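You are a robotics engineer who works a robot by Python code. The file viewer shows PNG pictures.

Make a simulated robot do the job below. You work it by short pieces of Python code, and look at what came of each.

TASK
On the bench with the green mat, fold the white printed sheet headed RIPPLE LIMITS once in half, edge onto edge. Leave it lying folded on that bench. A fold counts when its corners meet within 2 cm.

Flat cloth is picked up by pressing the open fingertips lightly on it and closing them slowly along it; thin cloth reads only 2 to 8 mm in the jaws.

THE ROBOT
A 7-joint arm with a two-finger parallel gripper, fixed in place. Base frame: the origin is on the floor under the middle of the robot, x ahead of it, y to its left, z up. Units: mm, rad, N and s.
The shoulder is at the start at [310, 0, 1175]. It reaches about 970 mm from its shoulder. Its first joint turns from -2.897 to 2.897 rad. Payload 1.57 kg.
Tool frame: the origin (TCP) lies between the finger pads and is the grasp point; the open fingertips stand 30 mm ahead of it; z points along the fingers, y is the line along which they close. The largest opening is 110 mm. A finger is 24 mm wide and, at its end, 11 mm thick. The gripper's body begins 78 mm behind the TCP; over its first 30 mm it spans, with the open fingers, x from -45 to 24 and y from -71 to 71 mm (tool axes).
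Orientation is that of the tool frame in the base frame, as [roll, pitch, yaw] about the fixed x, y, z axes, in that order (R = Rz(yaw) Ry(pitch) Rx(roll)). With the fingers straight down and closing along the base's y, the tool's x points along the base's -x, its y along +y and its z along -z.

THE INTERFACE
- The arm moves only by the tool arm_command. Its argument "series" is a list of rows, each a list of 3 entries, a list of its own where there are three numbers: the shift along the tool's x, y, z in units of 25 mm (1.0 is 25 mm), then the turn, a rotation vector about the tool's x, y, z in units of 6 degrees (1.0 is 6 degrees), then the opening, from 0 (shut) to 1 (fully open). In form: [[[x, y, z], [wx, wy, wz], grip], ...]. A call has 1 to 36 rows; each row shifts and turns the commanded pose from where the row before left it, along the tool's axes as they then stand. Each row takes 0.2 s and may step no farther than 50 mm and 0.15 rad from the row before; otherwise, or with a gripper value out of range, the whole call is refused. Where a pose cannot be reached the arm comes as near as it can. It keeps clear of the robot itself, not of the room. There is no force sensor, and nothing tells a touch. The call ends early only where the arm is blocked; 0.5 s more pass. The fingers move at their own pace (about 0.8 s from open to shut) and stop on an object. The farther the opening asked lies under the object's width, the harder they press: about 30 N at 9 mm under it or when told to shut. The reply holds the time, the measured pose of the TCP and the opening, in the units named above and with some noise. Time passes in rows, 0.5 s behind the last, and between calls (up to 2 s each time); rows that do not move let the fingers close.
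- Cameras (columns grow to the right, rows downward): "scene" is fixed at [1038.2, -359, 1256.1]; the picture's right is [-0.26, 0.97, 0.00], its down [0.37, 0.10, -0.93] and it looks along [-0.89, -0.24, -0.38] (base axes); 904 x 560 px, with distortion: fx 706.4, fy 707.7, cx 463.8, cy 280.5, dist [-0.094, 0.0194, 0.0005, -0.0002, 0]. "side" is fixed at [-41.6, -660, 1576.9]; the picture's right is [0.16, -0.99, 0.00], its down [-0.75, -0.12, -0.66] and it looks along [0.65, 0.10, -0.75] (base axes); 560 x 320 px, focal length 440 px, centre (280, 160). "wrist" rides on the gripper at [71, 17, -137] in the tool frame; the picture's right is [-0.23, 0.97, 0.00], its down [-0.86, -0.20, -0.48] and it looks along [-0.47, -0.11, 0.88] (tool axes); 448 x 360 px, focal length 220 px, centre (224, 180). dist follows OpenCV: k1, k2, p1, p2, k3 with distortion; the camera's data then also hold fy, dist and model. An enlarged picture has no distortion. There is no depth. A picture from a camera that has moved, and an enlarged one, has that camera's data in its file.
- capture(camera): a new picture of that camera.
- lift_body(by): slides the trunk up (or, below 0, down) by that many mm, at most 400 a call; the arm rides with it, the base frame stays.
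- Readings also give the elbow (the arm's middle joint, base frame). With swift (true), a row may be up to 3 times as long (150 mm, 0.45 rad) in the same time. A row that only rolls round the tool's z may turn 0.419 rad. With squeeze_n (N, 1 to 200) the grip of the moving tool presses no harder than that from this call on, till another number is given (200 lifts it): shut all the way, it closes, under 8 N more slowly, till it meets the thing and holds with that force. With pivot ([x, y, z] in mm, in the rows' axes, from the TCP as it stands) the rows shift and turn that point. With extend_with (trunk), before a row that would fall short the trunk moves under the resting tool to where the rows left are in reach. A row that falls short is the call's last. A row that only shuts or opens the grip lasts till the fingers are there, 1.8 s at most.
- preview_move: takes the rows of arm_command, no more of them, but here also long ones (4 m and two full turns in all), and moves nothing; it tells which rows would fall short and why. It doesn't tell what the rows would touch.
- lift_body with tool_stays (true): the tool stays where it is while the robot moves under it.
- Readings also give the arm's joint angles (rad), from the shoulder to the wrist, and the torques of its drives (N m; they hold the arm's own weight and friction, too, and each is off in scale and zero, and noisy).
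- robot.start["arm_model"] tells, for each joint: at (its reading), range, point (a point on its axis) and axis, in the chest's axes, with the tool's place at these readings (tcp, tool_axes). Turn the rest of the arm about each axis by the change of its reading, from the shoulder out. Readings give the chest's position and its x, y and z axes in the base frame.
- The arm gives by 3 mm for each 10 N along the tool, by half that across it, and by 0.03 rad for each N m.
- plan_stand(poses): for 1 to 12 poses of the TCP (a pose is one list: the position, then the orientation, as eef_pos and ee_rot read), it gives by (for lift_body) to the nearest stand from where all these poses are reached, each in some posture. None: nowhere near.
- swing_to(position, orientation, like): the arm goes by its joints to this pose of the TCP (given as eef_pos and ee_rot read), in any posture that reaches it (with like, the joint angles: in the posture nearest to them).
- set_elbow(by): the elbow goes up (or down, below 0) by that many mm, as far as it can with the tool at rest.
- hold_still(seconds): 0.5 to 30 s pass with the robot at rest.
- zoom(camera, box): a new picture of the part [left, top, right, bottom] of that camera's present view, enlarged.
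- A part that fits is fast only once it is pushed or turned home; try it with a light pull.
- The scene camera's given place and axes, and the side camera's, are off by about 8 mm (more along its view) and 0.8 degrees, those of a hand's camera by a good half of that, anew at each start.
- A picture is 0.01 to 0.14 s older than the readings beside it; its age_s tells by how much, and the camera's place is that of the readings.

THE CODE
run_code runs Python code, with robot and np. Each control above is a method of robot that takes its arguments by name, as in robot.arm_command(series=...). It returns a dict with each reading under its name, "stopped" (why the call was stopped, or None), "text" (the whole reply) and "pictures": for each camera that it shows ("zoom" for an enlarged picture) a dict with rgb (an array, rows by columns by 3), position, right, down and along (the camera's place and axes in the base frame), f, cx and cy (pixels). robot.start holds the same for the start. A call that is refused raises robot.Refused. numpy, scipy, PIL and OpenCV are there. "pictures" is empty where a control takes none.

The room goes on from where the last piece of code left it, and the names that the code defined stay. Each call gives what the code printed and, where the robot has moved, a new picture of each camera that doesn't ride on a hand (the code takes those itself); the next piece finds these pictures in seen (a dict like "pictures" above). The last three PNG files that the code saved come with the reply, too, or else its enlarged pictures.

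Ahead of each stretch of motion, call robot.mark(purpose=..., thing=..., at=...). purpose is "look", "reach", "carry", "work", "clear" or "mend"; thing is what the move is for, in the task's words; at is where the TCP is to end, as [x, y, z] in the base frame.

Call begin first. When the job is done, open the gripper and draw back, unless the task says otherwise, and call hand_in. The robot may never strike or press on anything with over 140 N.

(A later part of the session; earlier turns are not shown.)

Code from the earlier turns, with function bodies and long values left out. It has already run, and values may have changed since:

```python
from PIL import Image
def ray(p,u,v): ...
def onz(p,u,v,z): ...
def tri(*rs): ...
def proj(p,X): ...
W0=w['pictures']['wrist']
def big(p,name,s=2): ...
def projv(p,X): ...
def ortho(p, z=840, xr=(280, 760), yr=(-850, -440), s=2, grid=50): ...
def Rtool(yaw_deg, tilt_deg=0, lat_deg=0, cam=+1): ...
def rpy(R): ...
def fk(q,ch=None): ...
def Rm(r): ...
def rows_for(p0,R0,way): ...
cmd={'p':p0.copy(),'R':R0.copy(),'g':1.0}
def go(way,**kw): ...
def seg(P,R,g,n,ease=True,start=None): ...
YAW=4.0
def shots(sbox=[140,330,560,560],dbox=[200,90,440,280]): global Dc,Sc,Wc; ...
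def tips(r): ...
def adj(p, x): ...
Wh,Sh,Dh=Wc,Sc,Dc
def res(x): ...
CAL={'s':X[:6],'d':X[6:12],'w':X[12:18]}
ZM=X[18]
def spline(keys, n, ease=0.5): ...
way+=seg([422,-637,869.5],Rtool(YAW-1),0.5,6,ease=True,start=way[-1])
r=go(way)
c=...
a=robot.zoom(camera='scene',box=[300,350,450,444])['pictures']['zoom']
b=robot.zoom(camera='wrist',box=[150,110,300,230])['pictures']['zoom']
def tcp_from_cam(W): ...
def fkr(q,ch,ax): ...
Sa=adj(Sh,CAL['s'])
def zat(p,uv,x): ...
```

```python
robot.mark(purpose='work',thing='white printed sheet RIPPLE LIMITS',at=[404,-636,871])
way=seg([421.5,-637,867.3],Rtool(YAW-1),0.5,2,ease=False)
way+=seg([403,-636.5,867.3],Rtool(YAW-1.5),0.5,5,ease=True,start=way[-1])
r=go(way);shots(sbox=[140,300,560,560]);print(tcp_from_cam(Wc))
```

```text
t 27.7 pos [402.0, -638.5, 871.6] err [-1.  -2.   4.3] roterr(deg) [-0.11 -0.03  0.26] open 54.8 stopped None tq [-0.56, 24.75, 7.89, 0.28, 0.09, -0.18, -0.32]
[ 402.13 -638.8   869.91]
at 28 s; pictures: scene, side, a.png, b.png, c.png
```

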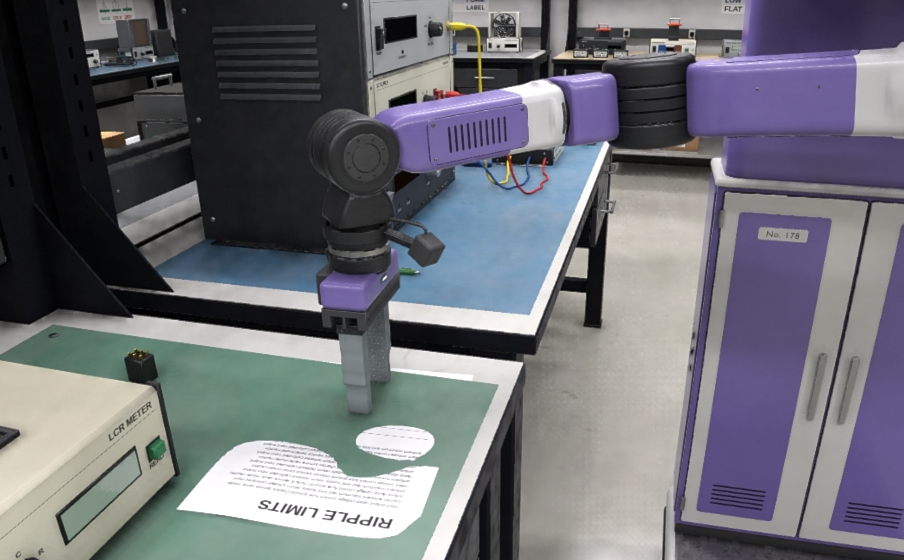

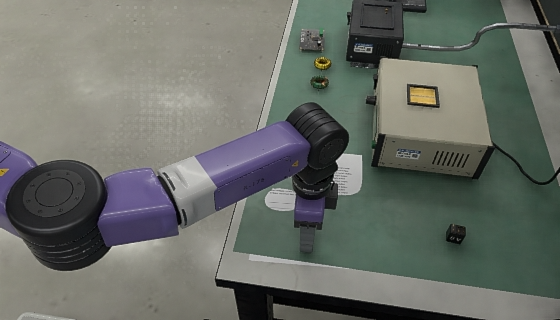

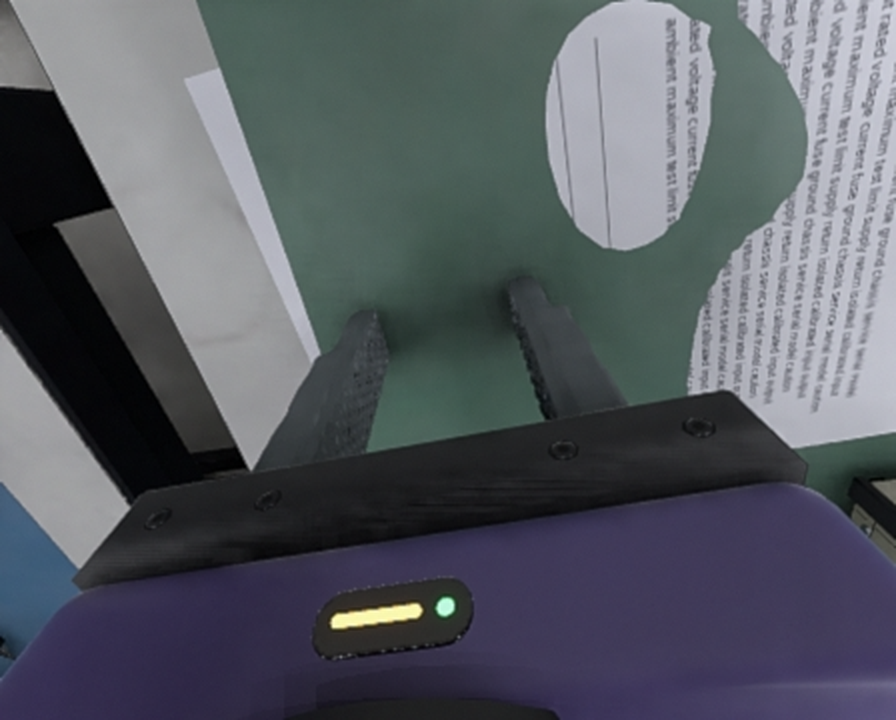

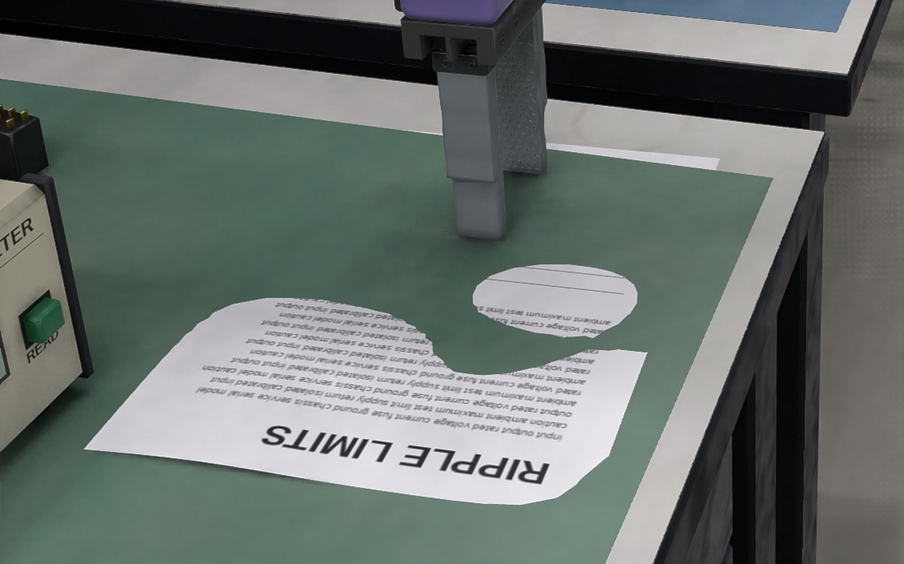

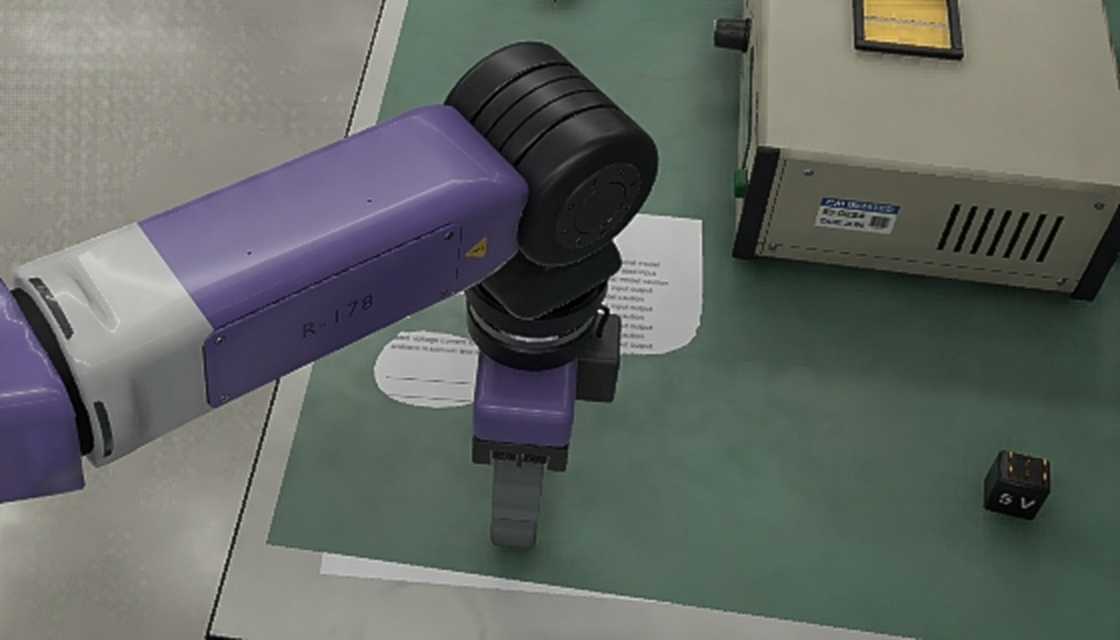

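```python
S_=lambda p:adj(p,CAL['s']);D_=lambda p:adj(p,CAL['d']);W_=lambda p:adj(p,CAL['w'])
A=np.mean([onz(S_(Sc),719,158,840),onz(D_(Dc),160,286.5,840),onz(W_(Wc),92.5,39.5,840)],0)
B=np.mean([onz(S_(Sc),85,449,841),onz(D_(Dc),351,110.5,841)],0)
print(A,B,np.linalg.norm(A-B))
d=B-A;yaw=np.degrees(np.arctan2(d[1],d[0])+np.arctan2(215.9,279.4));print('yaw',yaw)
print('bench corner',onz(S_(Sc),823,131,840),onz(D_(Dc),104,318,840),'edge',onz(S_(Sc),300,68,840))
u=np.array([np.cos(np.radians(yaw)),np.sin(np.radians(yaw)),0]);v=np.array([-u[1],u[0],0])
M=A-108*v;print('mid of edge',M)
rel=np.array([u@(cmd['p']-M),v@(cmd['p']-M)]);print(rel)
tgt=[254+rel[0],-628+rel[1],867.3];print(tgt)
ty=YAW-1.5-yaw
robot.mark(purpose='work',thing='white printed sheet RIPPLE LIMITS',at=[tgt[0],tgt[1],871])
r=go(seg(tgt,Rtool(ty),0.5,12));shots(sbox=[200,260,620,520],dbox=[180,140,420,320]);print(tcp_from_cam(Wc))
```

```text
[ 331.89 -538.18  840.  ] [ 624.28 -733.22  841.  ] 351.4791221528743
yaw 3.9899937499908154
bench corner [ 285.42 -487.42  840.  ] [ 286.85 -486.36  840.  ] edge [ 284.04 -823.48  840.  ]
mid of edge [ 339.4  -645.92  840.  ]
[64.1   4.97]
[np.float64(318.10078368315294), np.float64(-623.0276807651403), 867.3]
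t 30.5 pos [317.6, -623.9, 869.8] err [-0.5  -0.87  2.5 ] roterr(deg) [0.   0.03 0.18] open 54.8 stopped None tq [-0.62, 25.4, 9.05, 0.46, 0.18, -0.13, -0.31]
[ 317.88 -625.49  870.51]
at 31 s; pictures: scene, side, a.png, b.png, c.png
```

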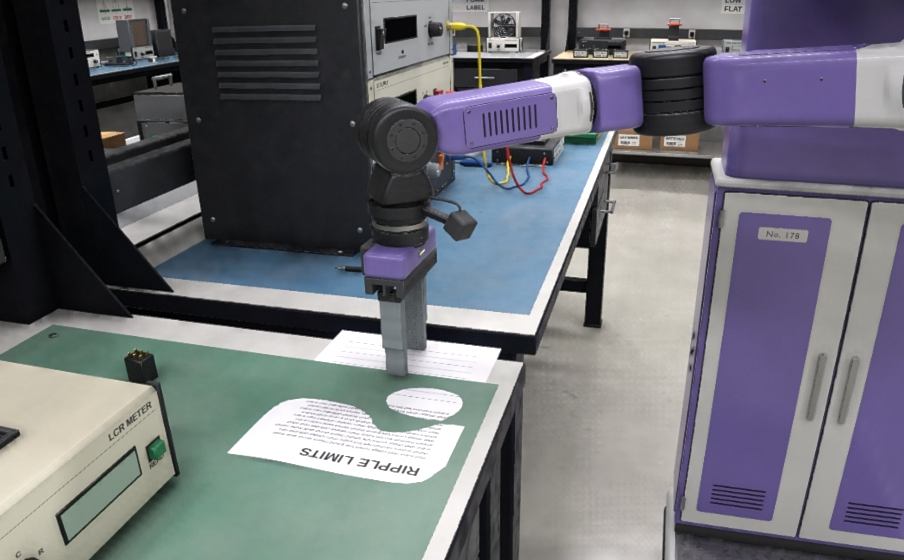

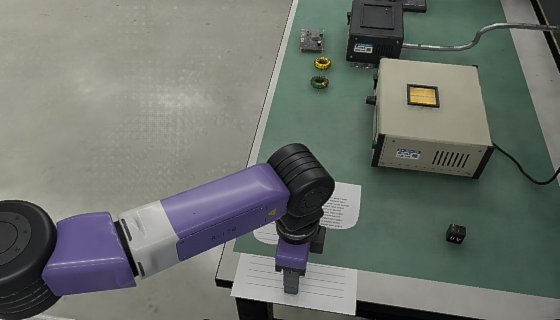

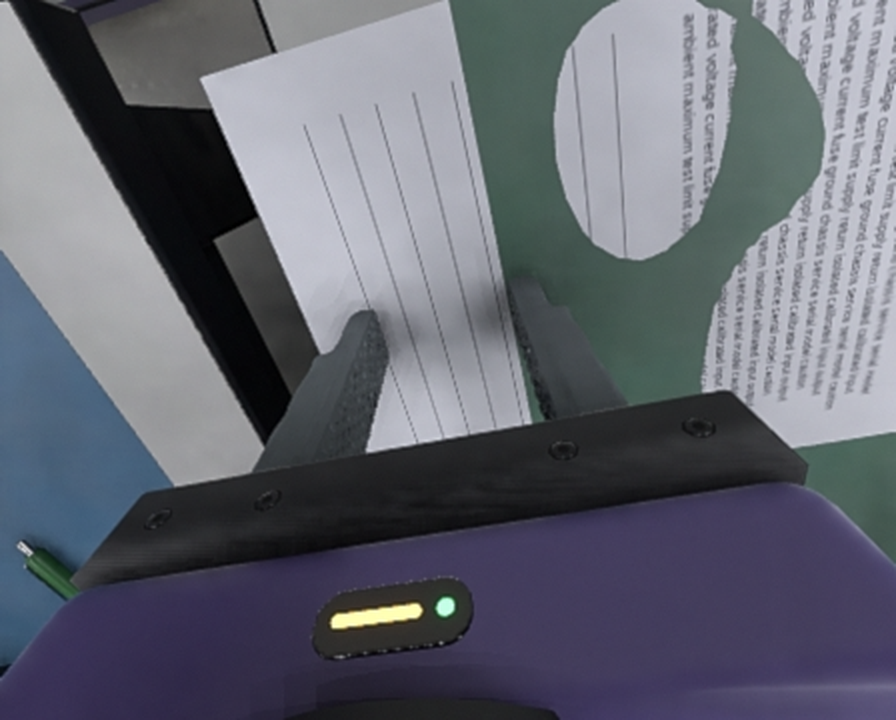

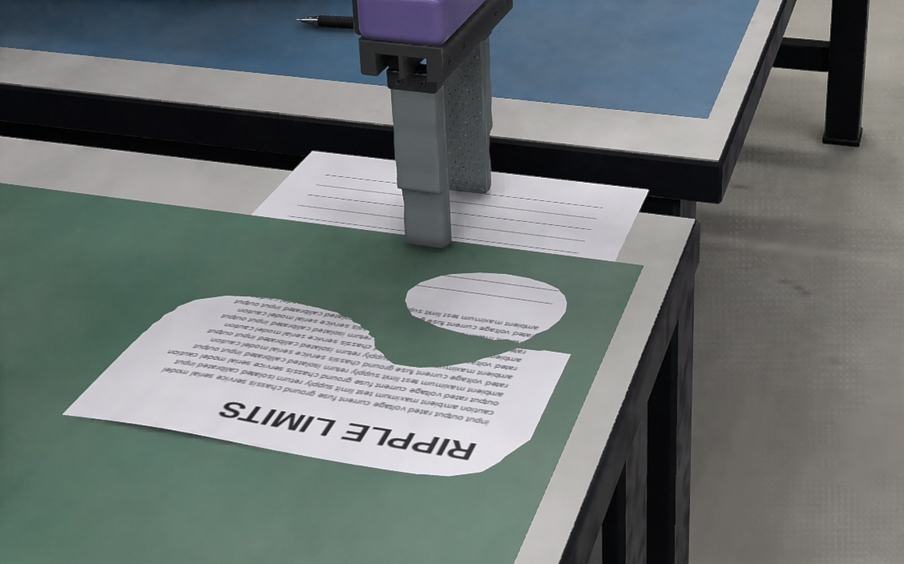

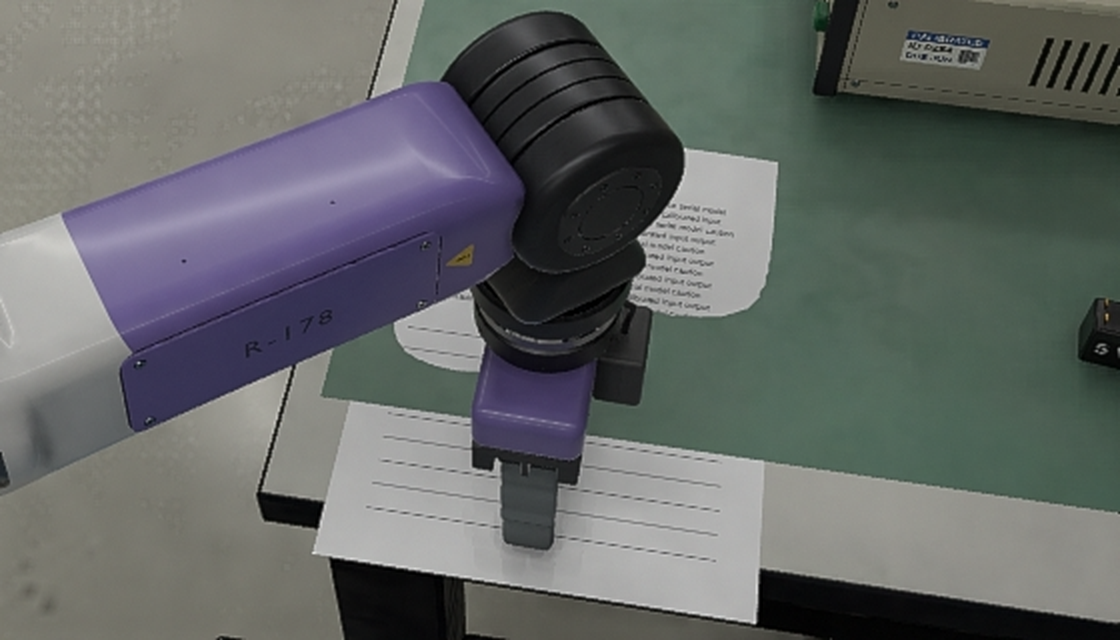

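```python
print('A',tri(ray(S_(Sc),649,190),ray(D_(Dc),156,276.5),ray(W_(Wc),100.5,39)))
print('A2',tri(ray(S_(Sc),312,151),ray(D_(Dc),378.5,311.5)))
print('B',tri(ray(S_(Sc),62,414),ray(D_(Dc),389,81)))
pen=tri(ray(S_(Sc),299,20),ray(W_(Wc),9,270.5));print('pen tip',pen)
# blue bench's near top edge: a line along y; find x,z from scene and wrist
def line_xz(r1,r2):
    (o1,d1),(o2,d2)=r1,r2
    t=np.linalg.solve(np.array([[d1[0],-d2[0]],[d1[2],-d2[2]]]),np.array([o2[0]-o1[0],o2[2]-o1[2]]));return o1+d1*t[0],o2+d2*t[1]
print('blue edge',line_xz(ray(S_(Sc),540,141),ray(W_(Wc),130/2,215/2)))
print('blue edge',line_xz(ray(S_(Sc),300,114),ray(W_(Wc),250/2,420/2)))
print('green edge',onz(W_(Wc),276/2,52/2,840),onz(S_(Sc),640,212,840),onz(S_(Sc),280,170,840))
Image.fromarray(ortho(W_(Wc),z=840,xr=(150,600),yr=(-790,-470),s=2)).save('a.png')
Image.fromarray(ortho(S_(Sc),z=840,xr=(150,600),yr=(-790,-470),s=2)).save('b.png')
```

```text
A (array([ 260.47, -520.21,  840.6 ]), [np.float64(1.3508089178173703), np.float64(0.41288755914256225), np.float64(1.7417425475821127)])
A2 (array([ 259.5 , -735.96,  841.2 ]), [np.float64(0.7431020542148309), np.float64(0.7431020542150881)])
B (array([ 538.92, -735.46,  840.53]), [np.float64(0.03428472012616833), np.float64(0.03428472012638541)])
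pen tip (array([ 187.57, -699.84,  908.5 ]), [np.float64(64.65085315371142), np.float64(64.65085315371145)])
blue edge (array([ 215.63, -598.84,  843.2 ]), array([ 215.63, -554.37,  843.2 ]))
blue edge (array([ 217.61, -762.  ,  844.91]), array([ 217.61, -649.24,  844.91]))
green edge [ 287.96 -521.29  840.  ] [ 285.61 -518.9   840.  ] [ 286.4  -744.52  840.  ]
at 31 s; pictures: a.png, b.png
```

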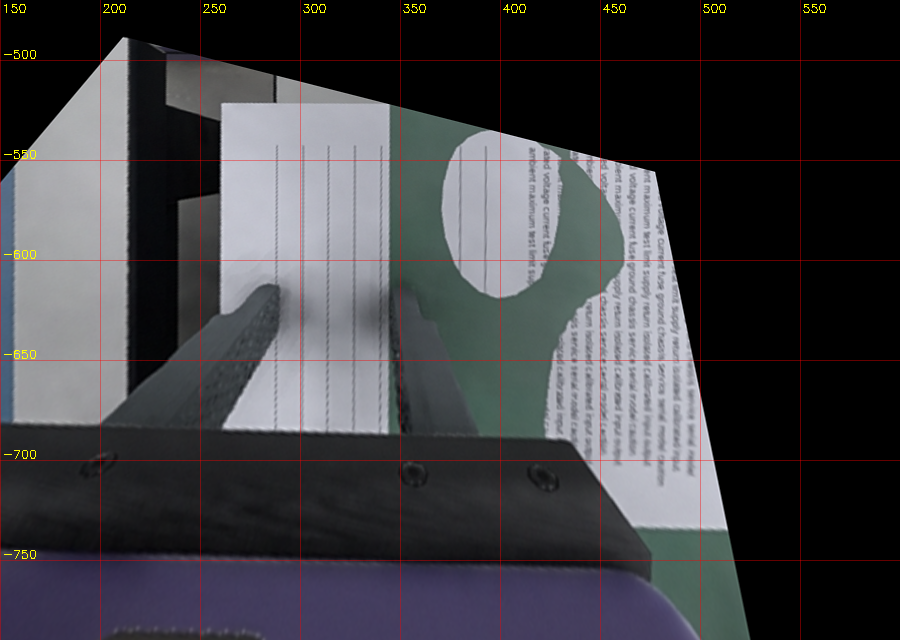

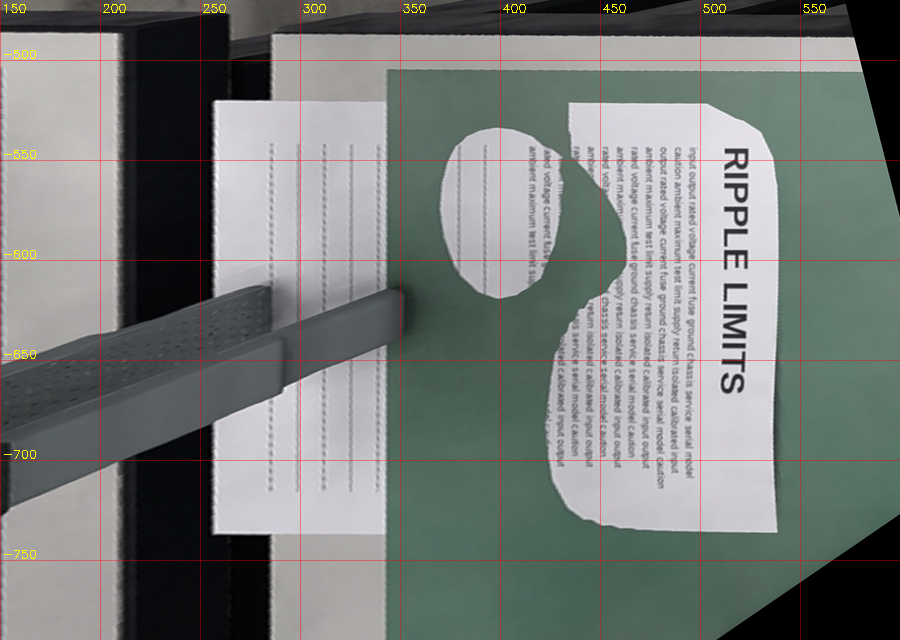

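```python
def tipway(keys,n,ease=0.5):
    w=spline(keys,n,ease);return [(P-30*R[:,2],R,g) for P,R,g in w]
def cloud(P,R,g):
    o=55*g;out={}
    for nm,sy in(('fing-',-1),('fing+',1)):
        pts=[]
        for z in np.arange(30,-79,-2.):
            t=11 if z>-4 else 18
            for x in(-12,0,12):
                for y in(0,t/2,t): pts.append([x,sy*(o+y),z])
        out[nm]=P+np.array(pts)@R.T
    out['body']=P+np.array([[x,y,z] for x in(-45,24) for y in np.linspace(-71,71,15) for z in(-78,-93,-108,-140)])@R.T
    out['cam']=P+np.array([[71+a,17+b,-137+c] for a in(-28,28) for b in(-28,28) for c in(-40,10)])@R.T
    return out
def dbox(X,lo,hi):
    lo=np.array(lo);hi=np.array(hi);d=np.maximum(lo-X,X-hi)
    return (np.linalg.norm(np.maximum(d,0),axis=1)+np.minimum(d.max(1),0)).min()
OBS={'green':([286,-1200,780],[2000,-487,840.5]),'blue':([-1500,-1200,780],[216,-486,844]),'lcr':([585,-1050,840],[900,-745,965])}
def check(way,extra={}):
    for P,R,g in way:
        c=cloud(P,R,g);s=''
        for on,(lo,hi) in {**OBS,**extra}.items():
            dd={k:dbox(X,lo,hi) for k,X in c.items()};k=min(dd,key=dd.get);s+=f' {on}:{dd[k]:.0f}({k})'
        print(np.round(P+30*R[:,2]),round(g,2),s)
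TH,LAT=42,25
Pt0=cmd['p']+30*cmd['R'][:,2]
keys=[(Pt0,(ty,0,0),.5),(Pt0+[-1,0,16],(ty,1,0.5),.5),([298,-624,884],(0,20,12),.5),([270,-624,884],(0,38,23),.5),([264,-625,868],(0,TH,LAT),.5),([277,-630,855],(0,TH,LAT),.5),([297,-635,838],(0,TH,LAT),.5)]
way=tipway(keys,20,0.6)
check(way,{'paper':([260,-736,839],[539,-520,843])})
rows=rows_for(cmd['p'],cmd['R'],way);print(np.max([np.linalg.norm(x[1]) for x in rows])*np.radians(6))
later=tipway([keys[-1],([300,-635,880],(0,TH,LAT),0),([380,-635,960],(0,0,LAT),0),([470,-635,940],(0,-50,LAT),0),([515,-635,875],(0,-60,LAT),0)],16)
print(robot.preview_move(series=rows_for(cmd['p'],cmd['R'],way+later))['text'])
```

```text
[ 318. -623.  844.] 0.5  green:3(fing-) blue:63(fing-) lcr:212(body) paper:1(fing-)
[ 317. -623.  852.] 0.5  green:11(fing-) blue:63(fing-) lcr:213(body) paper:8(fing-)
[ 316. -623.  857.] 0.5  green:16(fing-) blue:63(fing-) lcr:216(body) paper:13(fing-)
[ 315. -623.  864.] 0.5  green:21(fing-) blue:63(fing-) lcr:222(body) paper:18(fing-)
[ 312. -623.  870.] 0.5  green:26(fing-) blue:62(fing-) lcr:231(body) paper:22(fing-)
[ 309. -624.  875.] 0.5  green:30(fing-) blue:61(fing-) lcr:242(body) paper:25(fing-)
[ 306. -624.  880.] 0.5  green:33(fing-) blue:59(fing-) lcr:256(body) paper:27(fing-)
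[ 301. -624.  883.] 0.5  green:34(fing-) blue:56(fing-) lcr:270(fing+) paper:27(fing-)
[ 297. -624.  884.] 0.5  green:34(fing-) blue:52(fing-) lcr:275(fing+) paper:25(fing-)
[ 292. -624.  884.] 0.5  green:34(fing-) blue:47(fing-) lcr:282(fing+) paper:22(fing-)
[ 285. -624.  884.] 0.5  green:36(fing-) blue:42(fing-) lcr:289(fing+) paper:21(fing-)
[ 279. -624.  884.] 0.5  green:38(fing-) blue:36(fing-) lcr:297(fing+) paper:20(fing-)
[ 273. -624.  884.] 0.5  green:40(fing-) blue:32(fing-) lcr:303(fing+) paper:21(fing-)
[ 269. -624.  884.] 0.5  green:42(fing-) blue:28(fing-) lcr:309(fing+) paper:21(fing-)
[ 265. -624.  875.] 0.5  green:40(fing-) blue:19(fing-) lcr:314(fing+) paper:16(fing-)
[ 265. -626.  865.] 0.5  green:38(fing-) blue:10(fing-) lcr:314(fing+) paper:12(fing-)
[ 276. -630.  856.] 0.5  green:27(fing-) blue:7(fing-) lcr:302(fing+) paper:4(fing-)
[ 284. -632.  848.] 0.5  green:19(fing-) blue:8(fing-) lcr:294(fing+) paper:3(fing-)
[ 292. -634.  842.] 0.5  green:12(fing-) blue:10(fing-) lcr:286(fing+) paper:2(fing-)
[ 297. -635.  838.] 0.5  green:6(fing-) blue:11(fing-) lcr:281(fing+) paper:1(fing-)
0.08212023085712546
every row is in reach
at 31 s; pictures: scene, side
```

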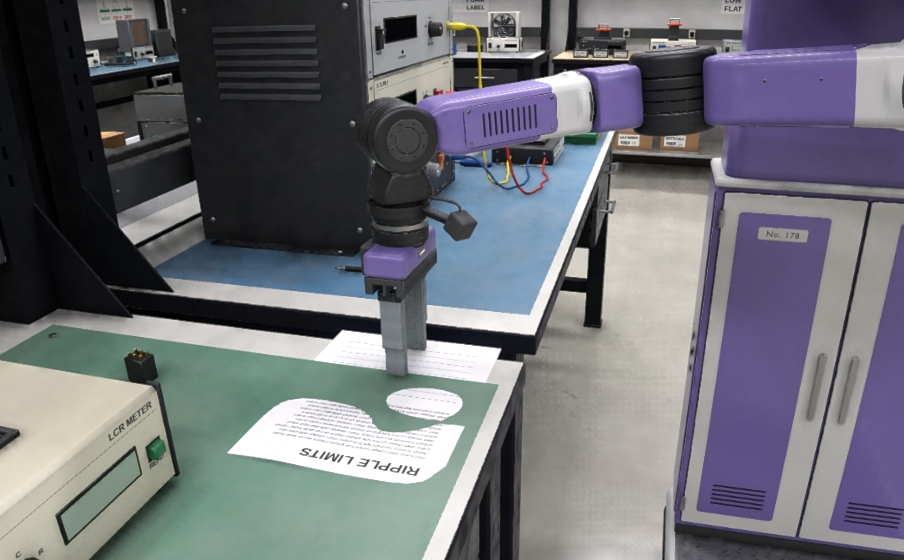

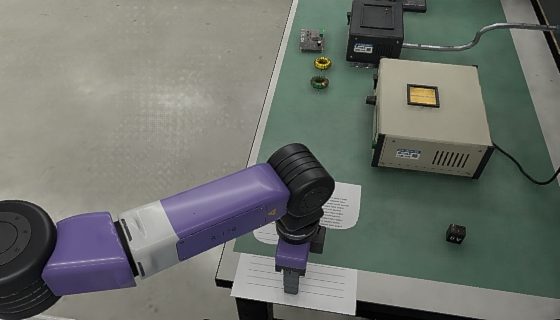

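```python
keys=[(Pt0,(ty,0,0),.5),(Pt0+[-1,0,16],(ty,1,0.5),.5),([300,-624,880],(0,20,12),.5),([275,-624,879],(0,38,23),.5),([268,-626,865],(0,TH,LAT),.5),([278,-630,854],(0,TH,LAT),.5),([297,-635,837.5],(0,TH,LAT),.5)]
way=tipway(keys,20,0.7)
robot.mark(purpose='reach',thing='white printed sheet RIPPLE LIMITS',at=way[-1][0].tolist())
r=go(way);shots(sbox=[200,260,620,520],dbox=[180,140,420,320]);print(r['text'])
```

```text
t 34.9 pos [278.4, -622.9, 860.4] err [-0.41 -0.58  2.69] roterr(deg) [0.18 0.09 0.16] open 54.8 stopped None tq [-0.83, 21.52, 9.55, 5.01, 0.76, 0.88, -0.24]
clock: 34.9
eef_pos: [278.4, -622.9, 860.4]
ee_rot: [2.362, 0.317, 1.272]
opening: 54.8
joint angles: [2.637, 1.061, -1.401, 1.534, 1.543, -1.018, 0.445]
joint torques: [-0.83, 21.52, 9.55, 5.01, 0.76, 0.88, -0.24]
elbow: [36.2, -195.5, 999.3]
joints allow a turn about the tool's z of: [2.443, -3.316]
trunk travel left (down, up): [-356.0, 254.0]
chest position: [310.7, -1.5, 1180.2]
chest axes: [[1.0, 0.0, 0.0], [0.0, 1.0, 0.0007], [0.0, -0.0007, 1.0]]
at 35 s; pictures: scene, side, a.png, b.png, c.png
```

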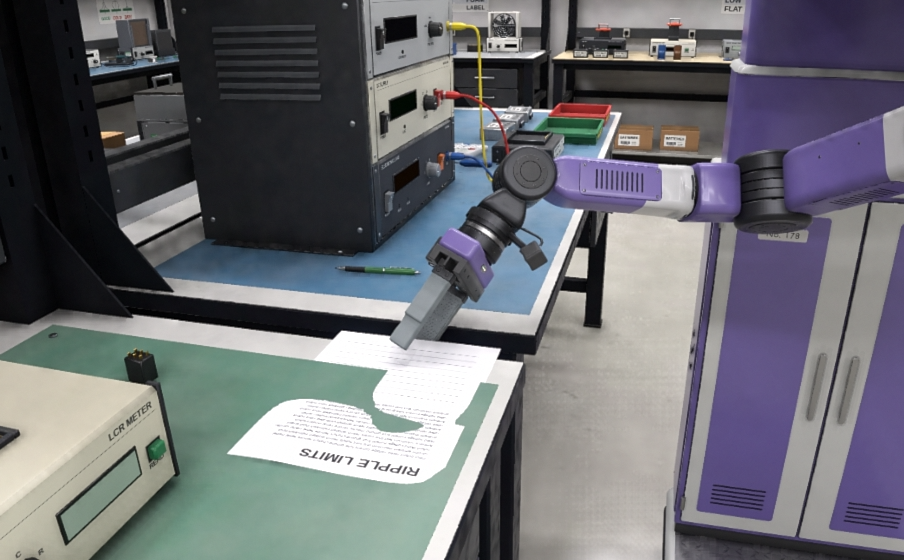

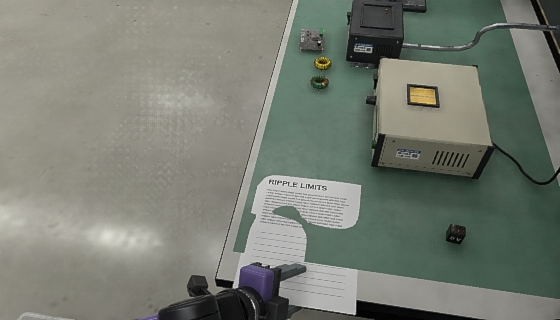

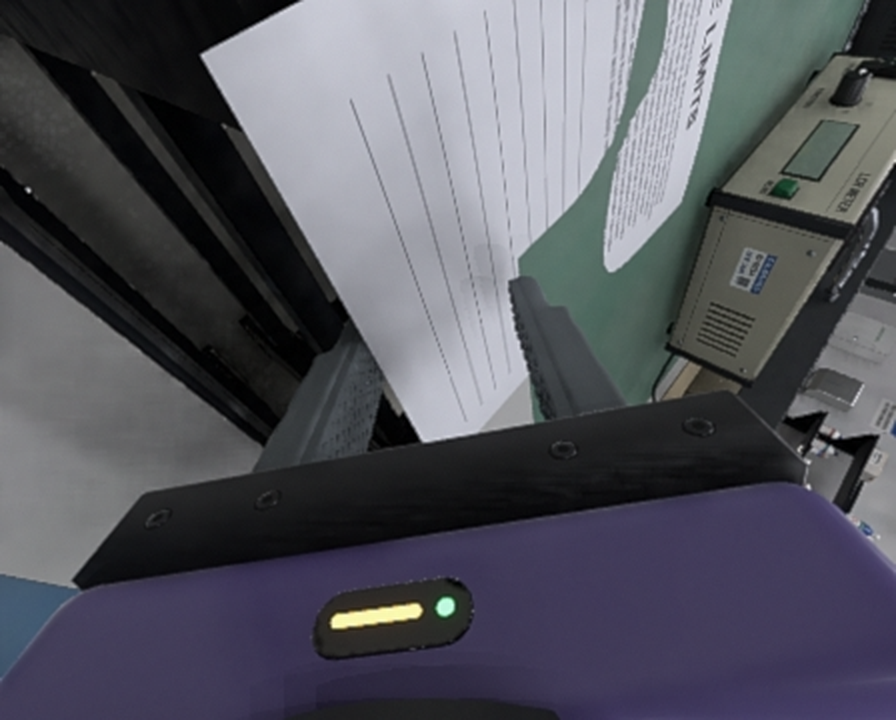

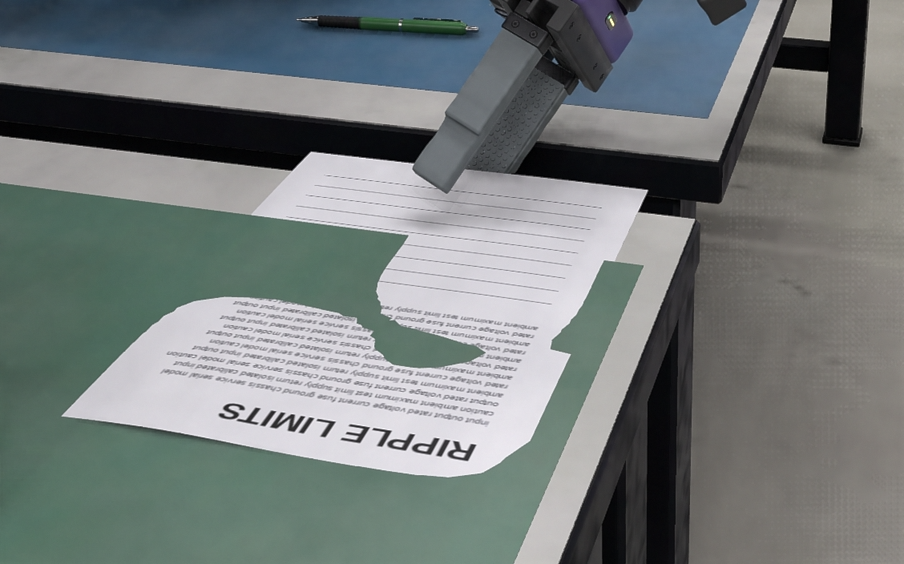

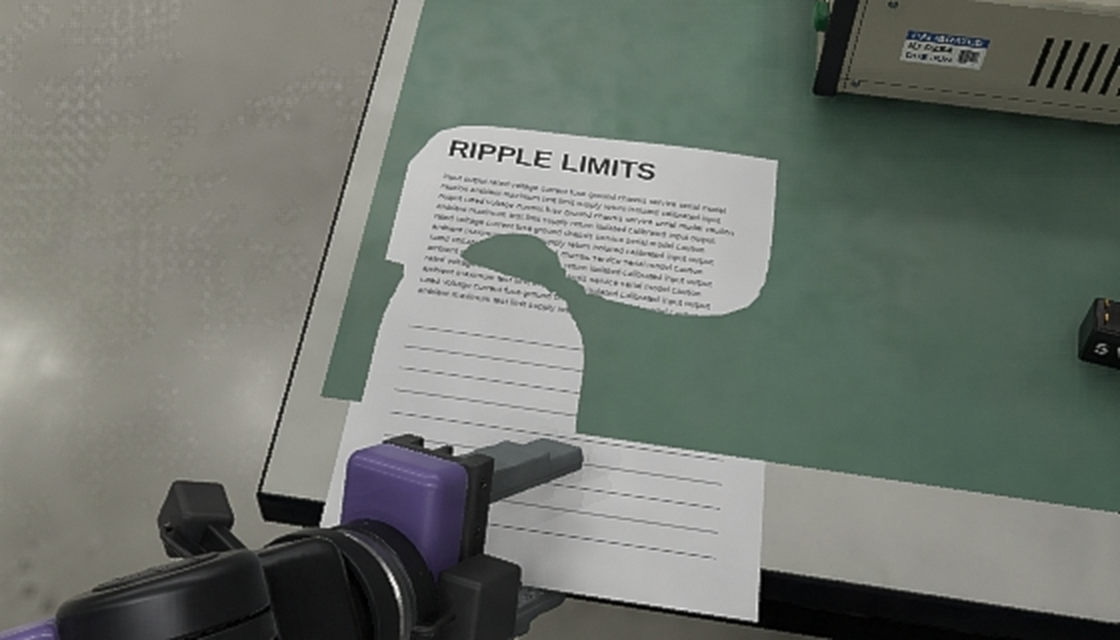

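```python
Rg=Rtool(0,TH,LAT)
pts=[([297,-635,843],.5),([296.5,-635,850],.47),([294.5,-635,855],.36),([292.5,-635,858],.24),([290.5,-635,860],.12),([289,-635,862],0.0),([289,-635,862],0.0)]
way=[(np.array(P,float)-30*Rg[:,2],Rg,g) for P,g in pts]
check(way)
robot.mark(purpose='reach',thing='white printed sheet RIPPLE LIMITS',at=way[-1][0].tolist())
r=go(way);shots(sbox=[200,260,620,520],dbox=[180,140,420,320])
```

```text
[ 297. -635.  843.] 0.5  green:6(fing-) blue:14(fing-) lcr:281(fing+)
[ 296. -635.  850.] 0.47  green:5(fing-) blue:20(fing-) lcr:282(fing+)
[ 294. -635.  855.] 0.36  green:3(fing-) blue:28(fing-) lcr:289(fing+)
[ 292. -635.  858.] 0.24  green:4(fing-) blue:32(body) lcr:295(fing+)
[ 290. -635.  860.] 0.12  green:7(fing-) blue:34(body) lcr:302(fing+)
[ 289. -635.  862.] 0.0  green:11(fing-) blue:36(body) lcr:308(fing+)
[ 289. -635.  862.] 0.0  green:11(fing-) blue:36(body) lcr:308(fing+)
t 36.8 pos [270.3, -622.7, 886.3] err [-0.51 -0.38  4.09] roterr(deg) [0.12 0.11 0.16] open 1.8 stopped None tq [-0.92, 21.66, 9.71, 4.4, 0.83, 0.79, -0.25]
at 37 s; pictures: scene, side, a.png, b.png, c.png
```

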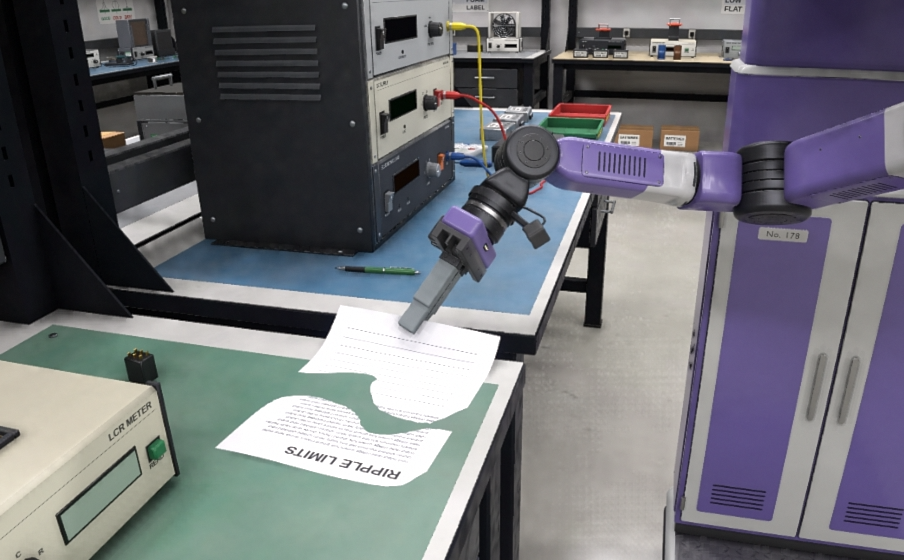

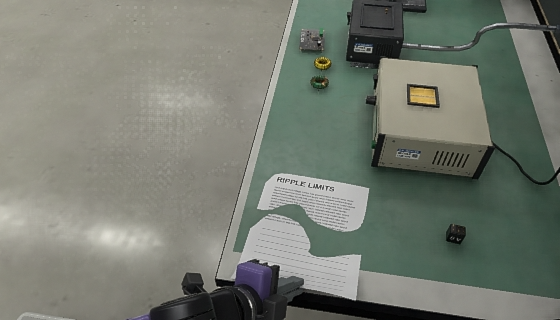

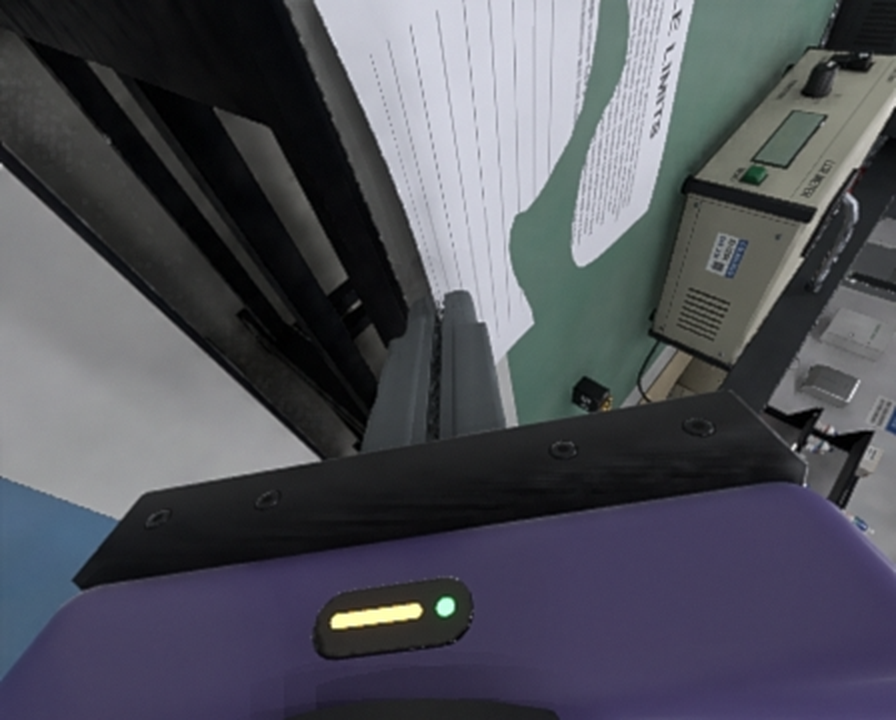

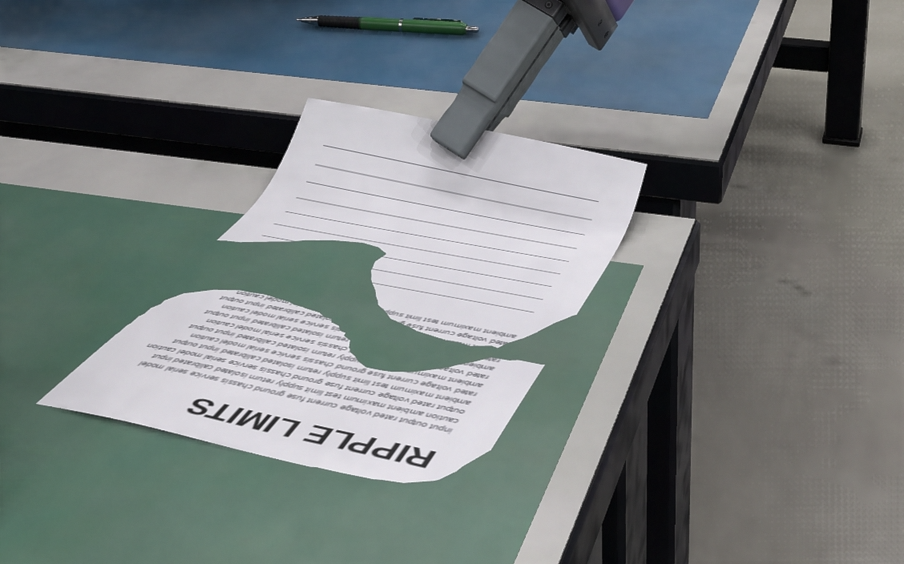

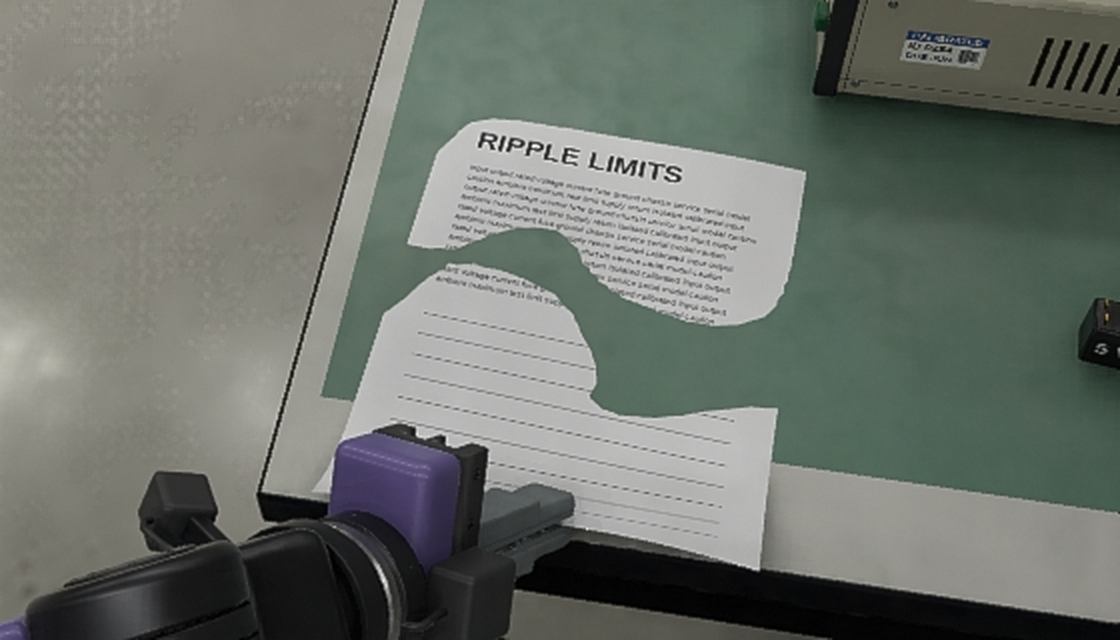

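```python
A=tri(ray(S_(Sc),647,164),ray(D_(Dc),311/2,492/2));A2=tri(ray(S_(Sc),307,99),ray(D_(Dc),761/2,570/2));B=tri(ray(S_(Sc),37,403),ray(D_(Dc),403,86))
print(A,A2,B,sep='\n')
print('header edge',onz(S_(Sc),340,472,840.5),onz(D_(Dc),270,62.5,840.5),'side edge',onz(S_(Sc),545,365,840.5),onz(S_(Sc),485,447,840.5))
print('tip',np.array(r['eef_pos'])+30*Rm(r['ee_rot'])[:,2])
Image.fromarray(ortho(S_(Sc),z=840.5,xr=(200,600),yr=(-790,-470),s=2)).save('a.png')
big(robot.zoom(camera='scene',box=[320,280,520,405])['pictures']['zoom'],'b.png',1)
```

```text
(array([ 279.01, -516.91,  867.91]), [np.float64(0.4089564086297278), np.float64(0.4089564086298228)])
(array([ 268.04, -732.27,  881.15]), [np.float64(0.7691006695167139), np.float64(0.769100669516475)])
(array([ 534.1 , -751.87,  840.39]), [np.float64(0.17767199050062743), np.float64(0.1776719905003934)])
header edge [ 546.06 -594.7   840.5 ] [ 544.54 -592.88  840.5 ] side edge [ 447.06 -530.35  840.5 ] [ 514.21 -539.05  840.5 ]
tip [ 288.49 -635.28  866.03]
at 37 s; pictures: a.png, b.png
```

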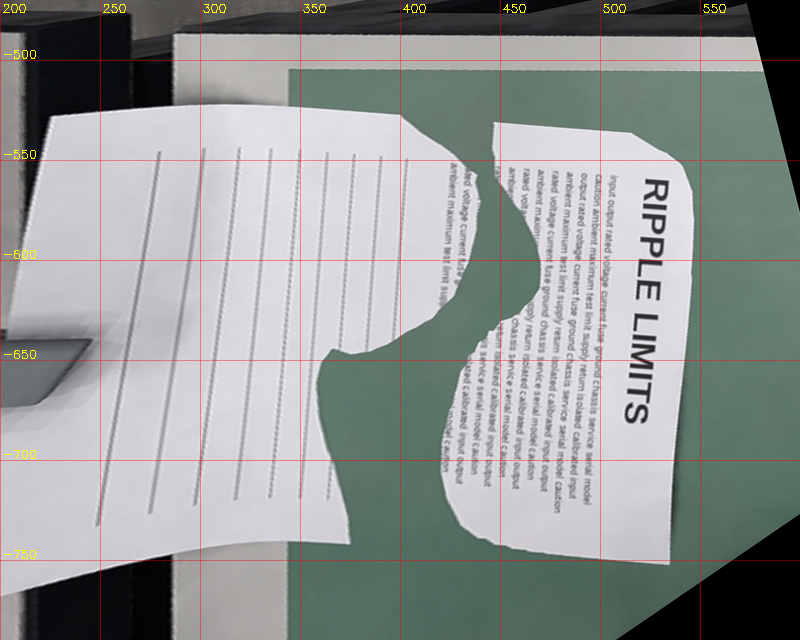

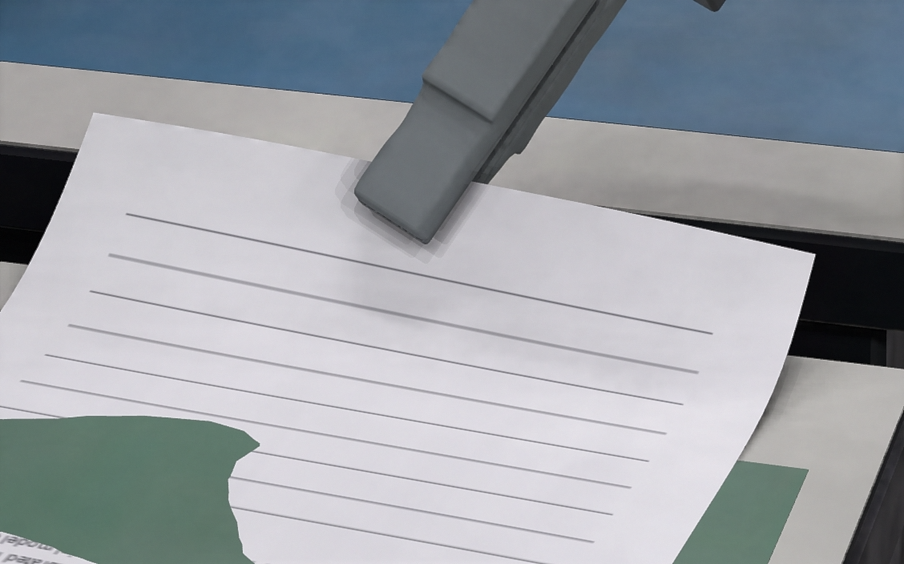

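```python
LAT2=20.5
robot.mark(purpose='work',thing='white printed sheet RIPPLE LIMITS',at=[315,-622,968])
keys=[([289,-635,862],(0,TH,LAT),0),([292,-634,895],(1,25,22),0),([315,-632,940],(2,-5,LAT2),0)]
r=go(tipway(keys,10,0.5));shots(sbox=[200,200,620,520],dbox=[180,140,420,320])
```

```text
t 39.3 pos [315.7, -622.9, 970.4] err [-1.38 -1.49  2.41] roterr(deg) [-0.08 -0.2   0.17] open 1.8 stopped None tq [-1.68, 24.34, 10.79, -0.2, -0.1, 0.08, -0.31]
at 40 s; pictures: scene, side, a.png, b.png, c.png
```

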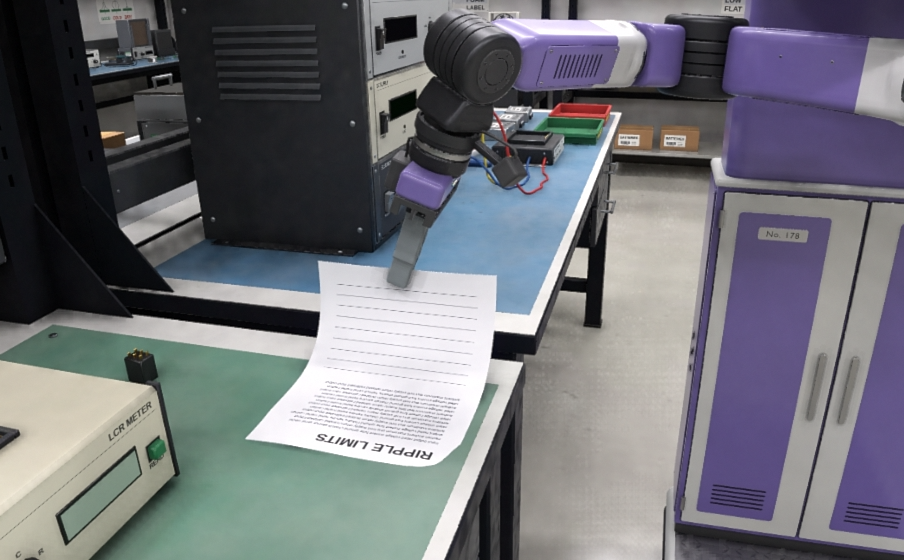

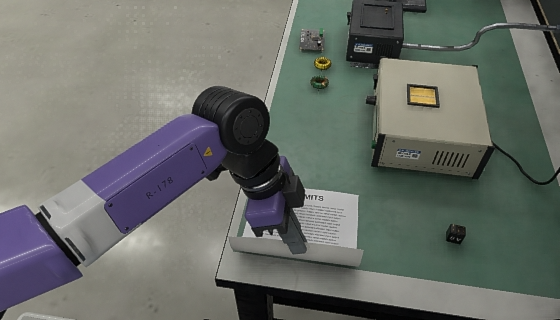

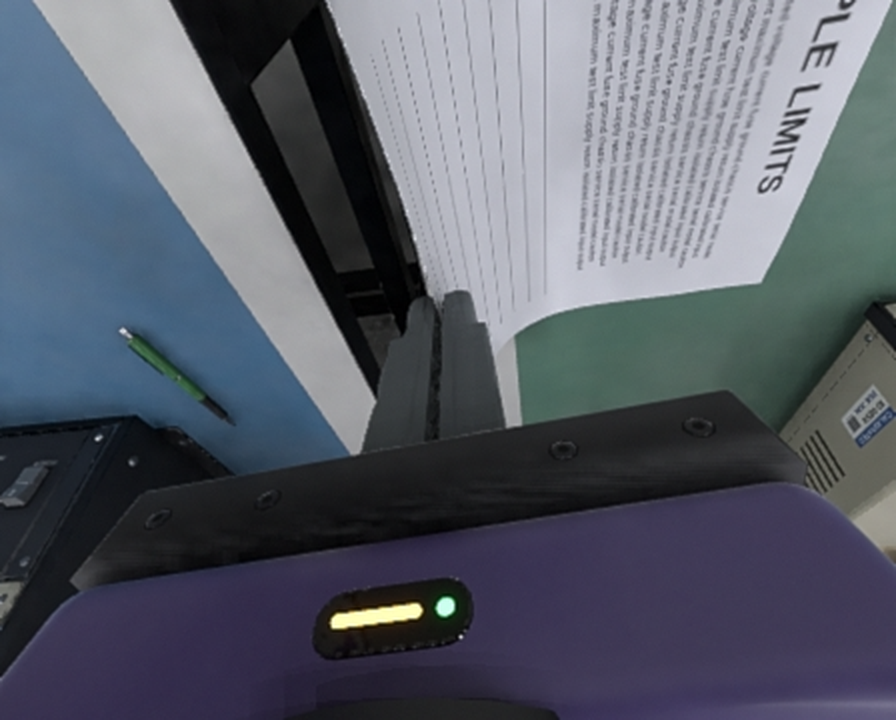

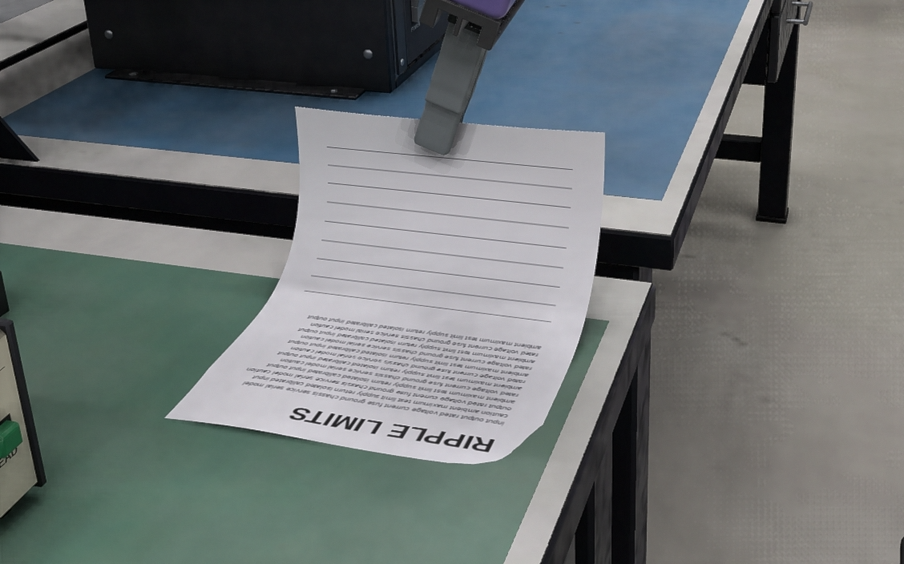

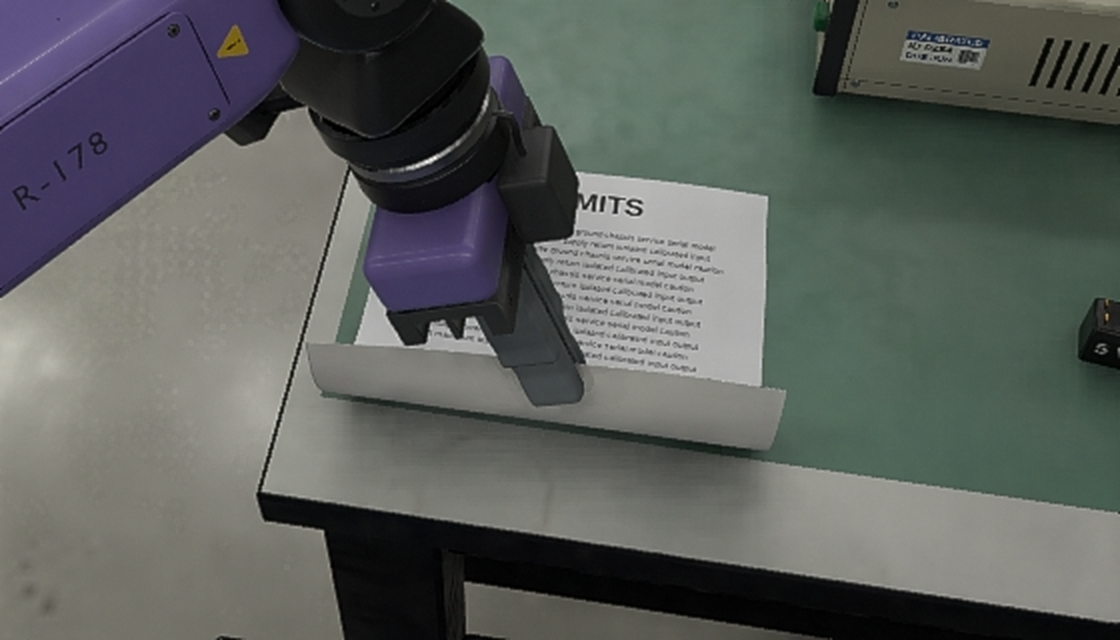

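```python
A=tri(ray(S_(Sc),605,133),ray(D_(Dc),307/2,344/2));A2=tri(ray(S_(Sc),295,107),ray(D_(Dc),786/2,390/2));B=tri(ray(S_(Sc),165,418),ray(D_(Dc),384,98),ray(W_(Wc),761/2,283/2))
print(A,A2,B,sep='\n')
print('header',onz(S_(Sc),420,459,841),onz(D_(Dc),300,87.5,841))
# profile from the right ends of rule lines (y known) and the sheet's sides
def aty(p,u,v,y):
    o,d=ray(p,u,v);return o+d*(y-o[1])/d[1]
yl=(A2[0][1]+B[0][1])/2
for uv in [(297,140),(299,180),(296,220),(288,257),(278,285),(262,309),(243,329),(215,360)]: print(aty(S_(Sc),*uv,yl))
print()
for uv in [(511,345),(527,328),(552,314),(590,305),(650,297),(700,291)]: print(aty(W_(Wc),uv[0]/2,uv[1]/2,yl))
```

```text
(array([ 307.66, -516.35,  958.14]), [np.float64(0.4351048976936599), np.float64(0.43510489769348143)])
(array([ 316.92, -731.3 ,  960.79]), [np.float64(0.09623730664356353), np.float64(0.09623730664340639)])
(array([ 512.52, -730.95,  840.55]), [np.float64(0.594869442159857), np.float64(0.4820002930921789), np.float64(0.7720040524048574)])
header [ 513.67 -573.13  841.  ] [ 512.46 -632.85  841.  ]
[ 318.66 -731.13  937.04]
[ 321.26 -731.13  907.89]
[ 331.22 -731.13  881.59]
[ 347.88 -731.13  860.99]
[ 365.7  -731.13  848.53]
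[ 390.25 -731.13  843.52]
[ 416.69 -731.13  843.54]
[ 453.2  -731.13  842.58]

[ 341.14 -731.13  871.78]
[ 353.51 -731.13  857.62]
[ 372.26 -731.13  846.83]
[ 399.32 -731.13  842.42]
[ 440.06 -731.13  841.69]
[ 472.79 -731.13  841.76]
at 40 s; pictures: none, as the robot has not moved
```

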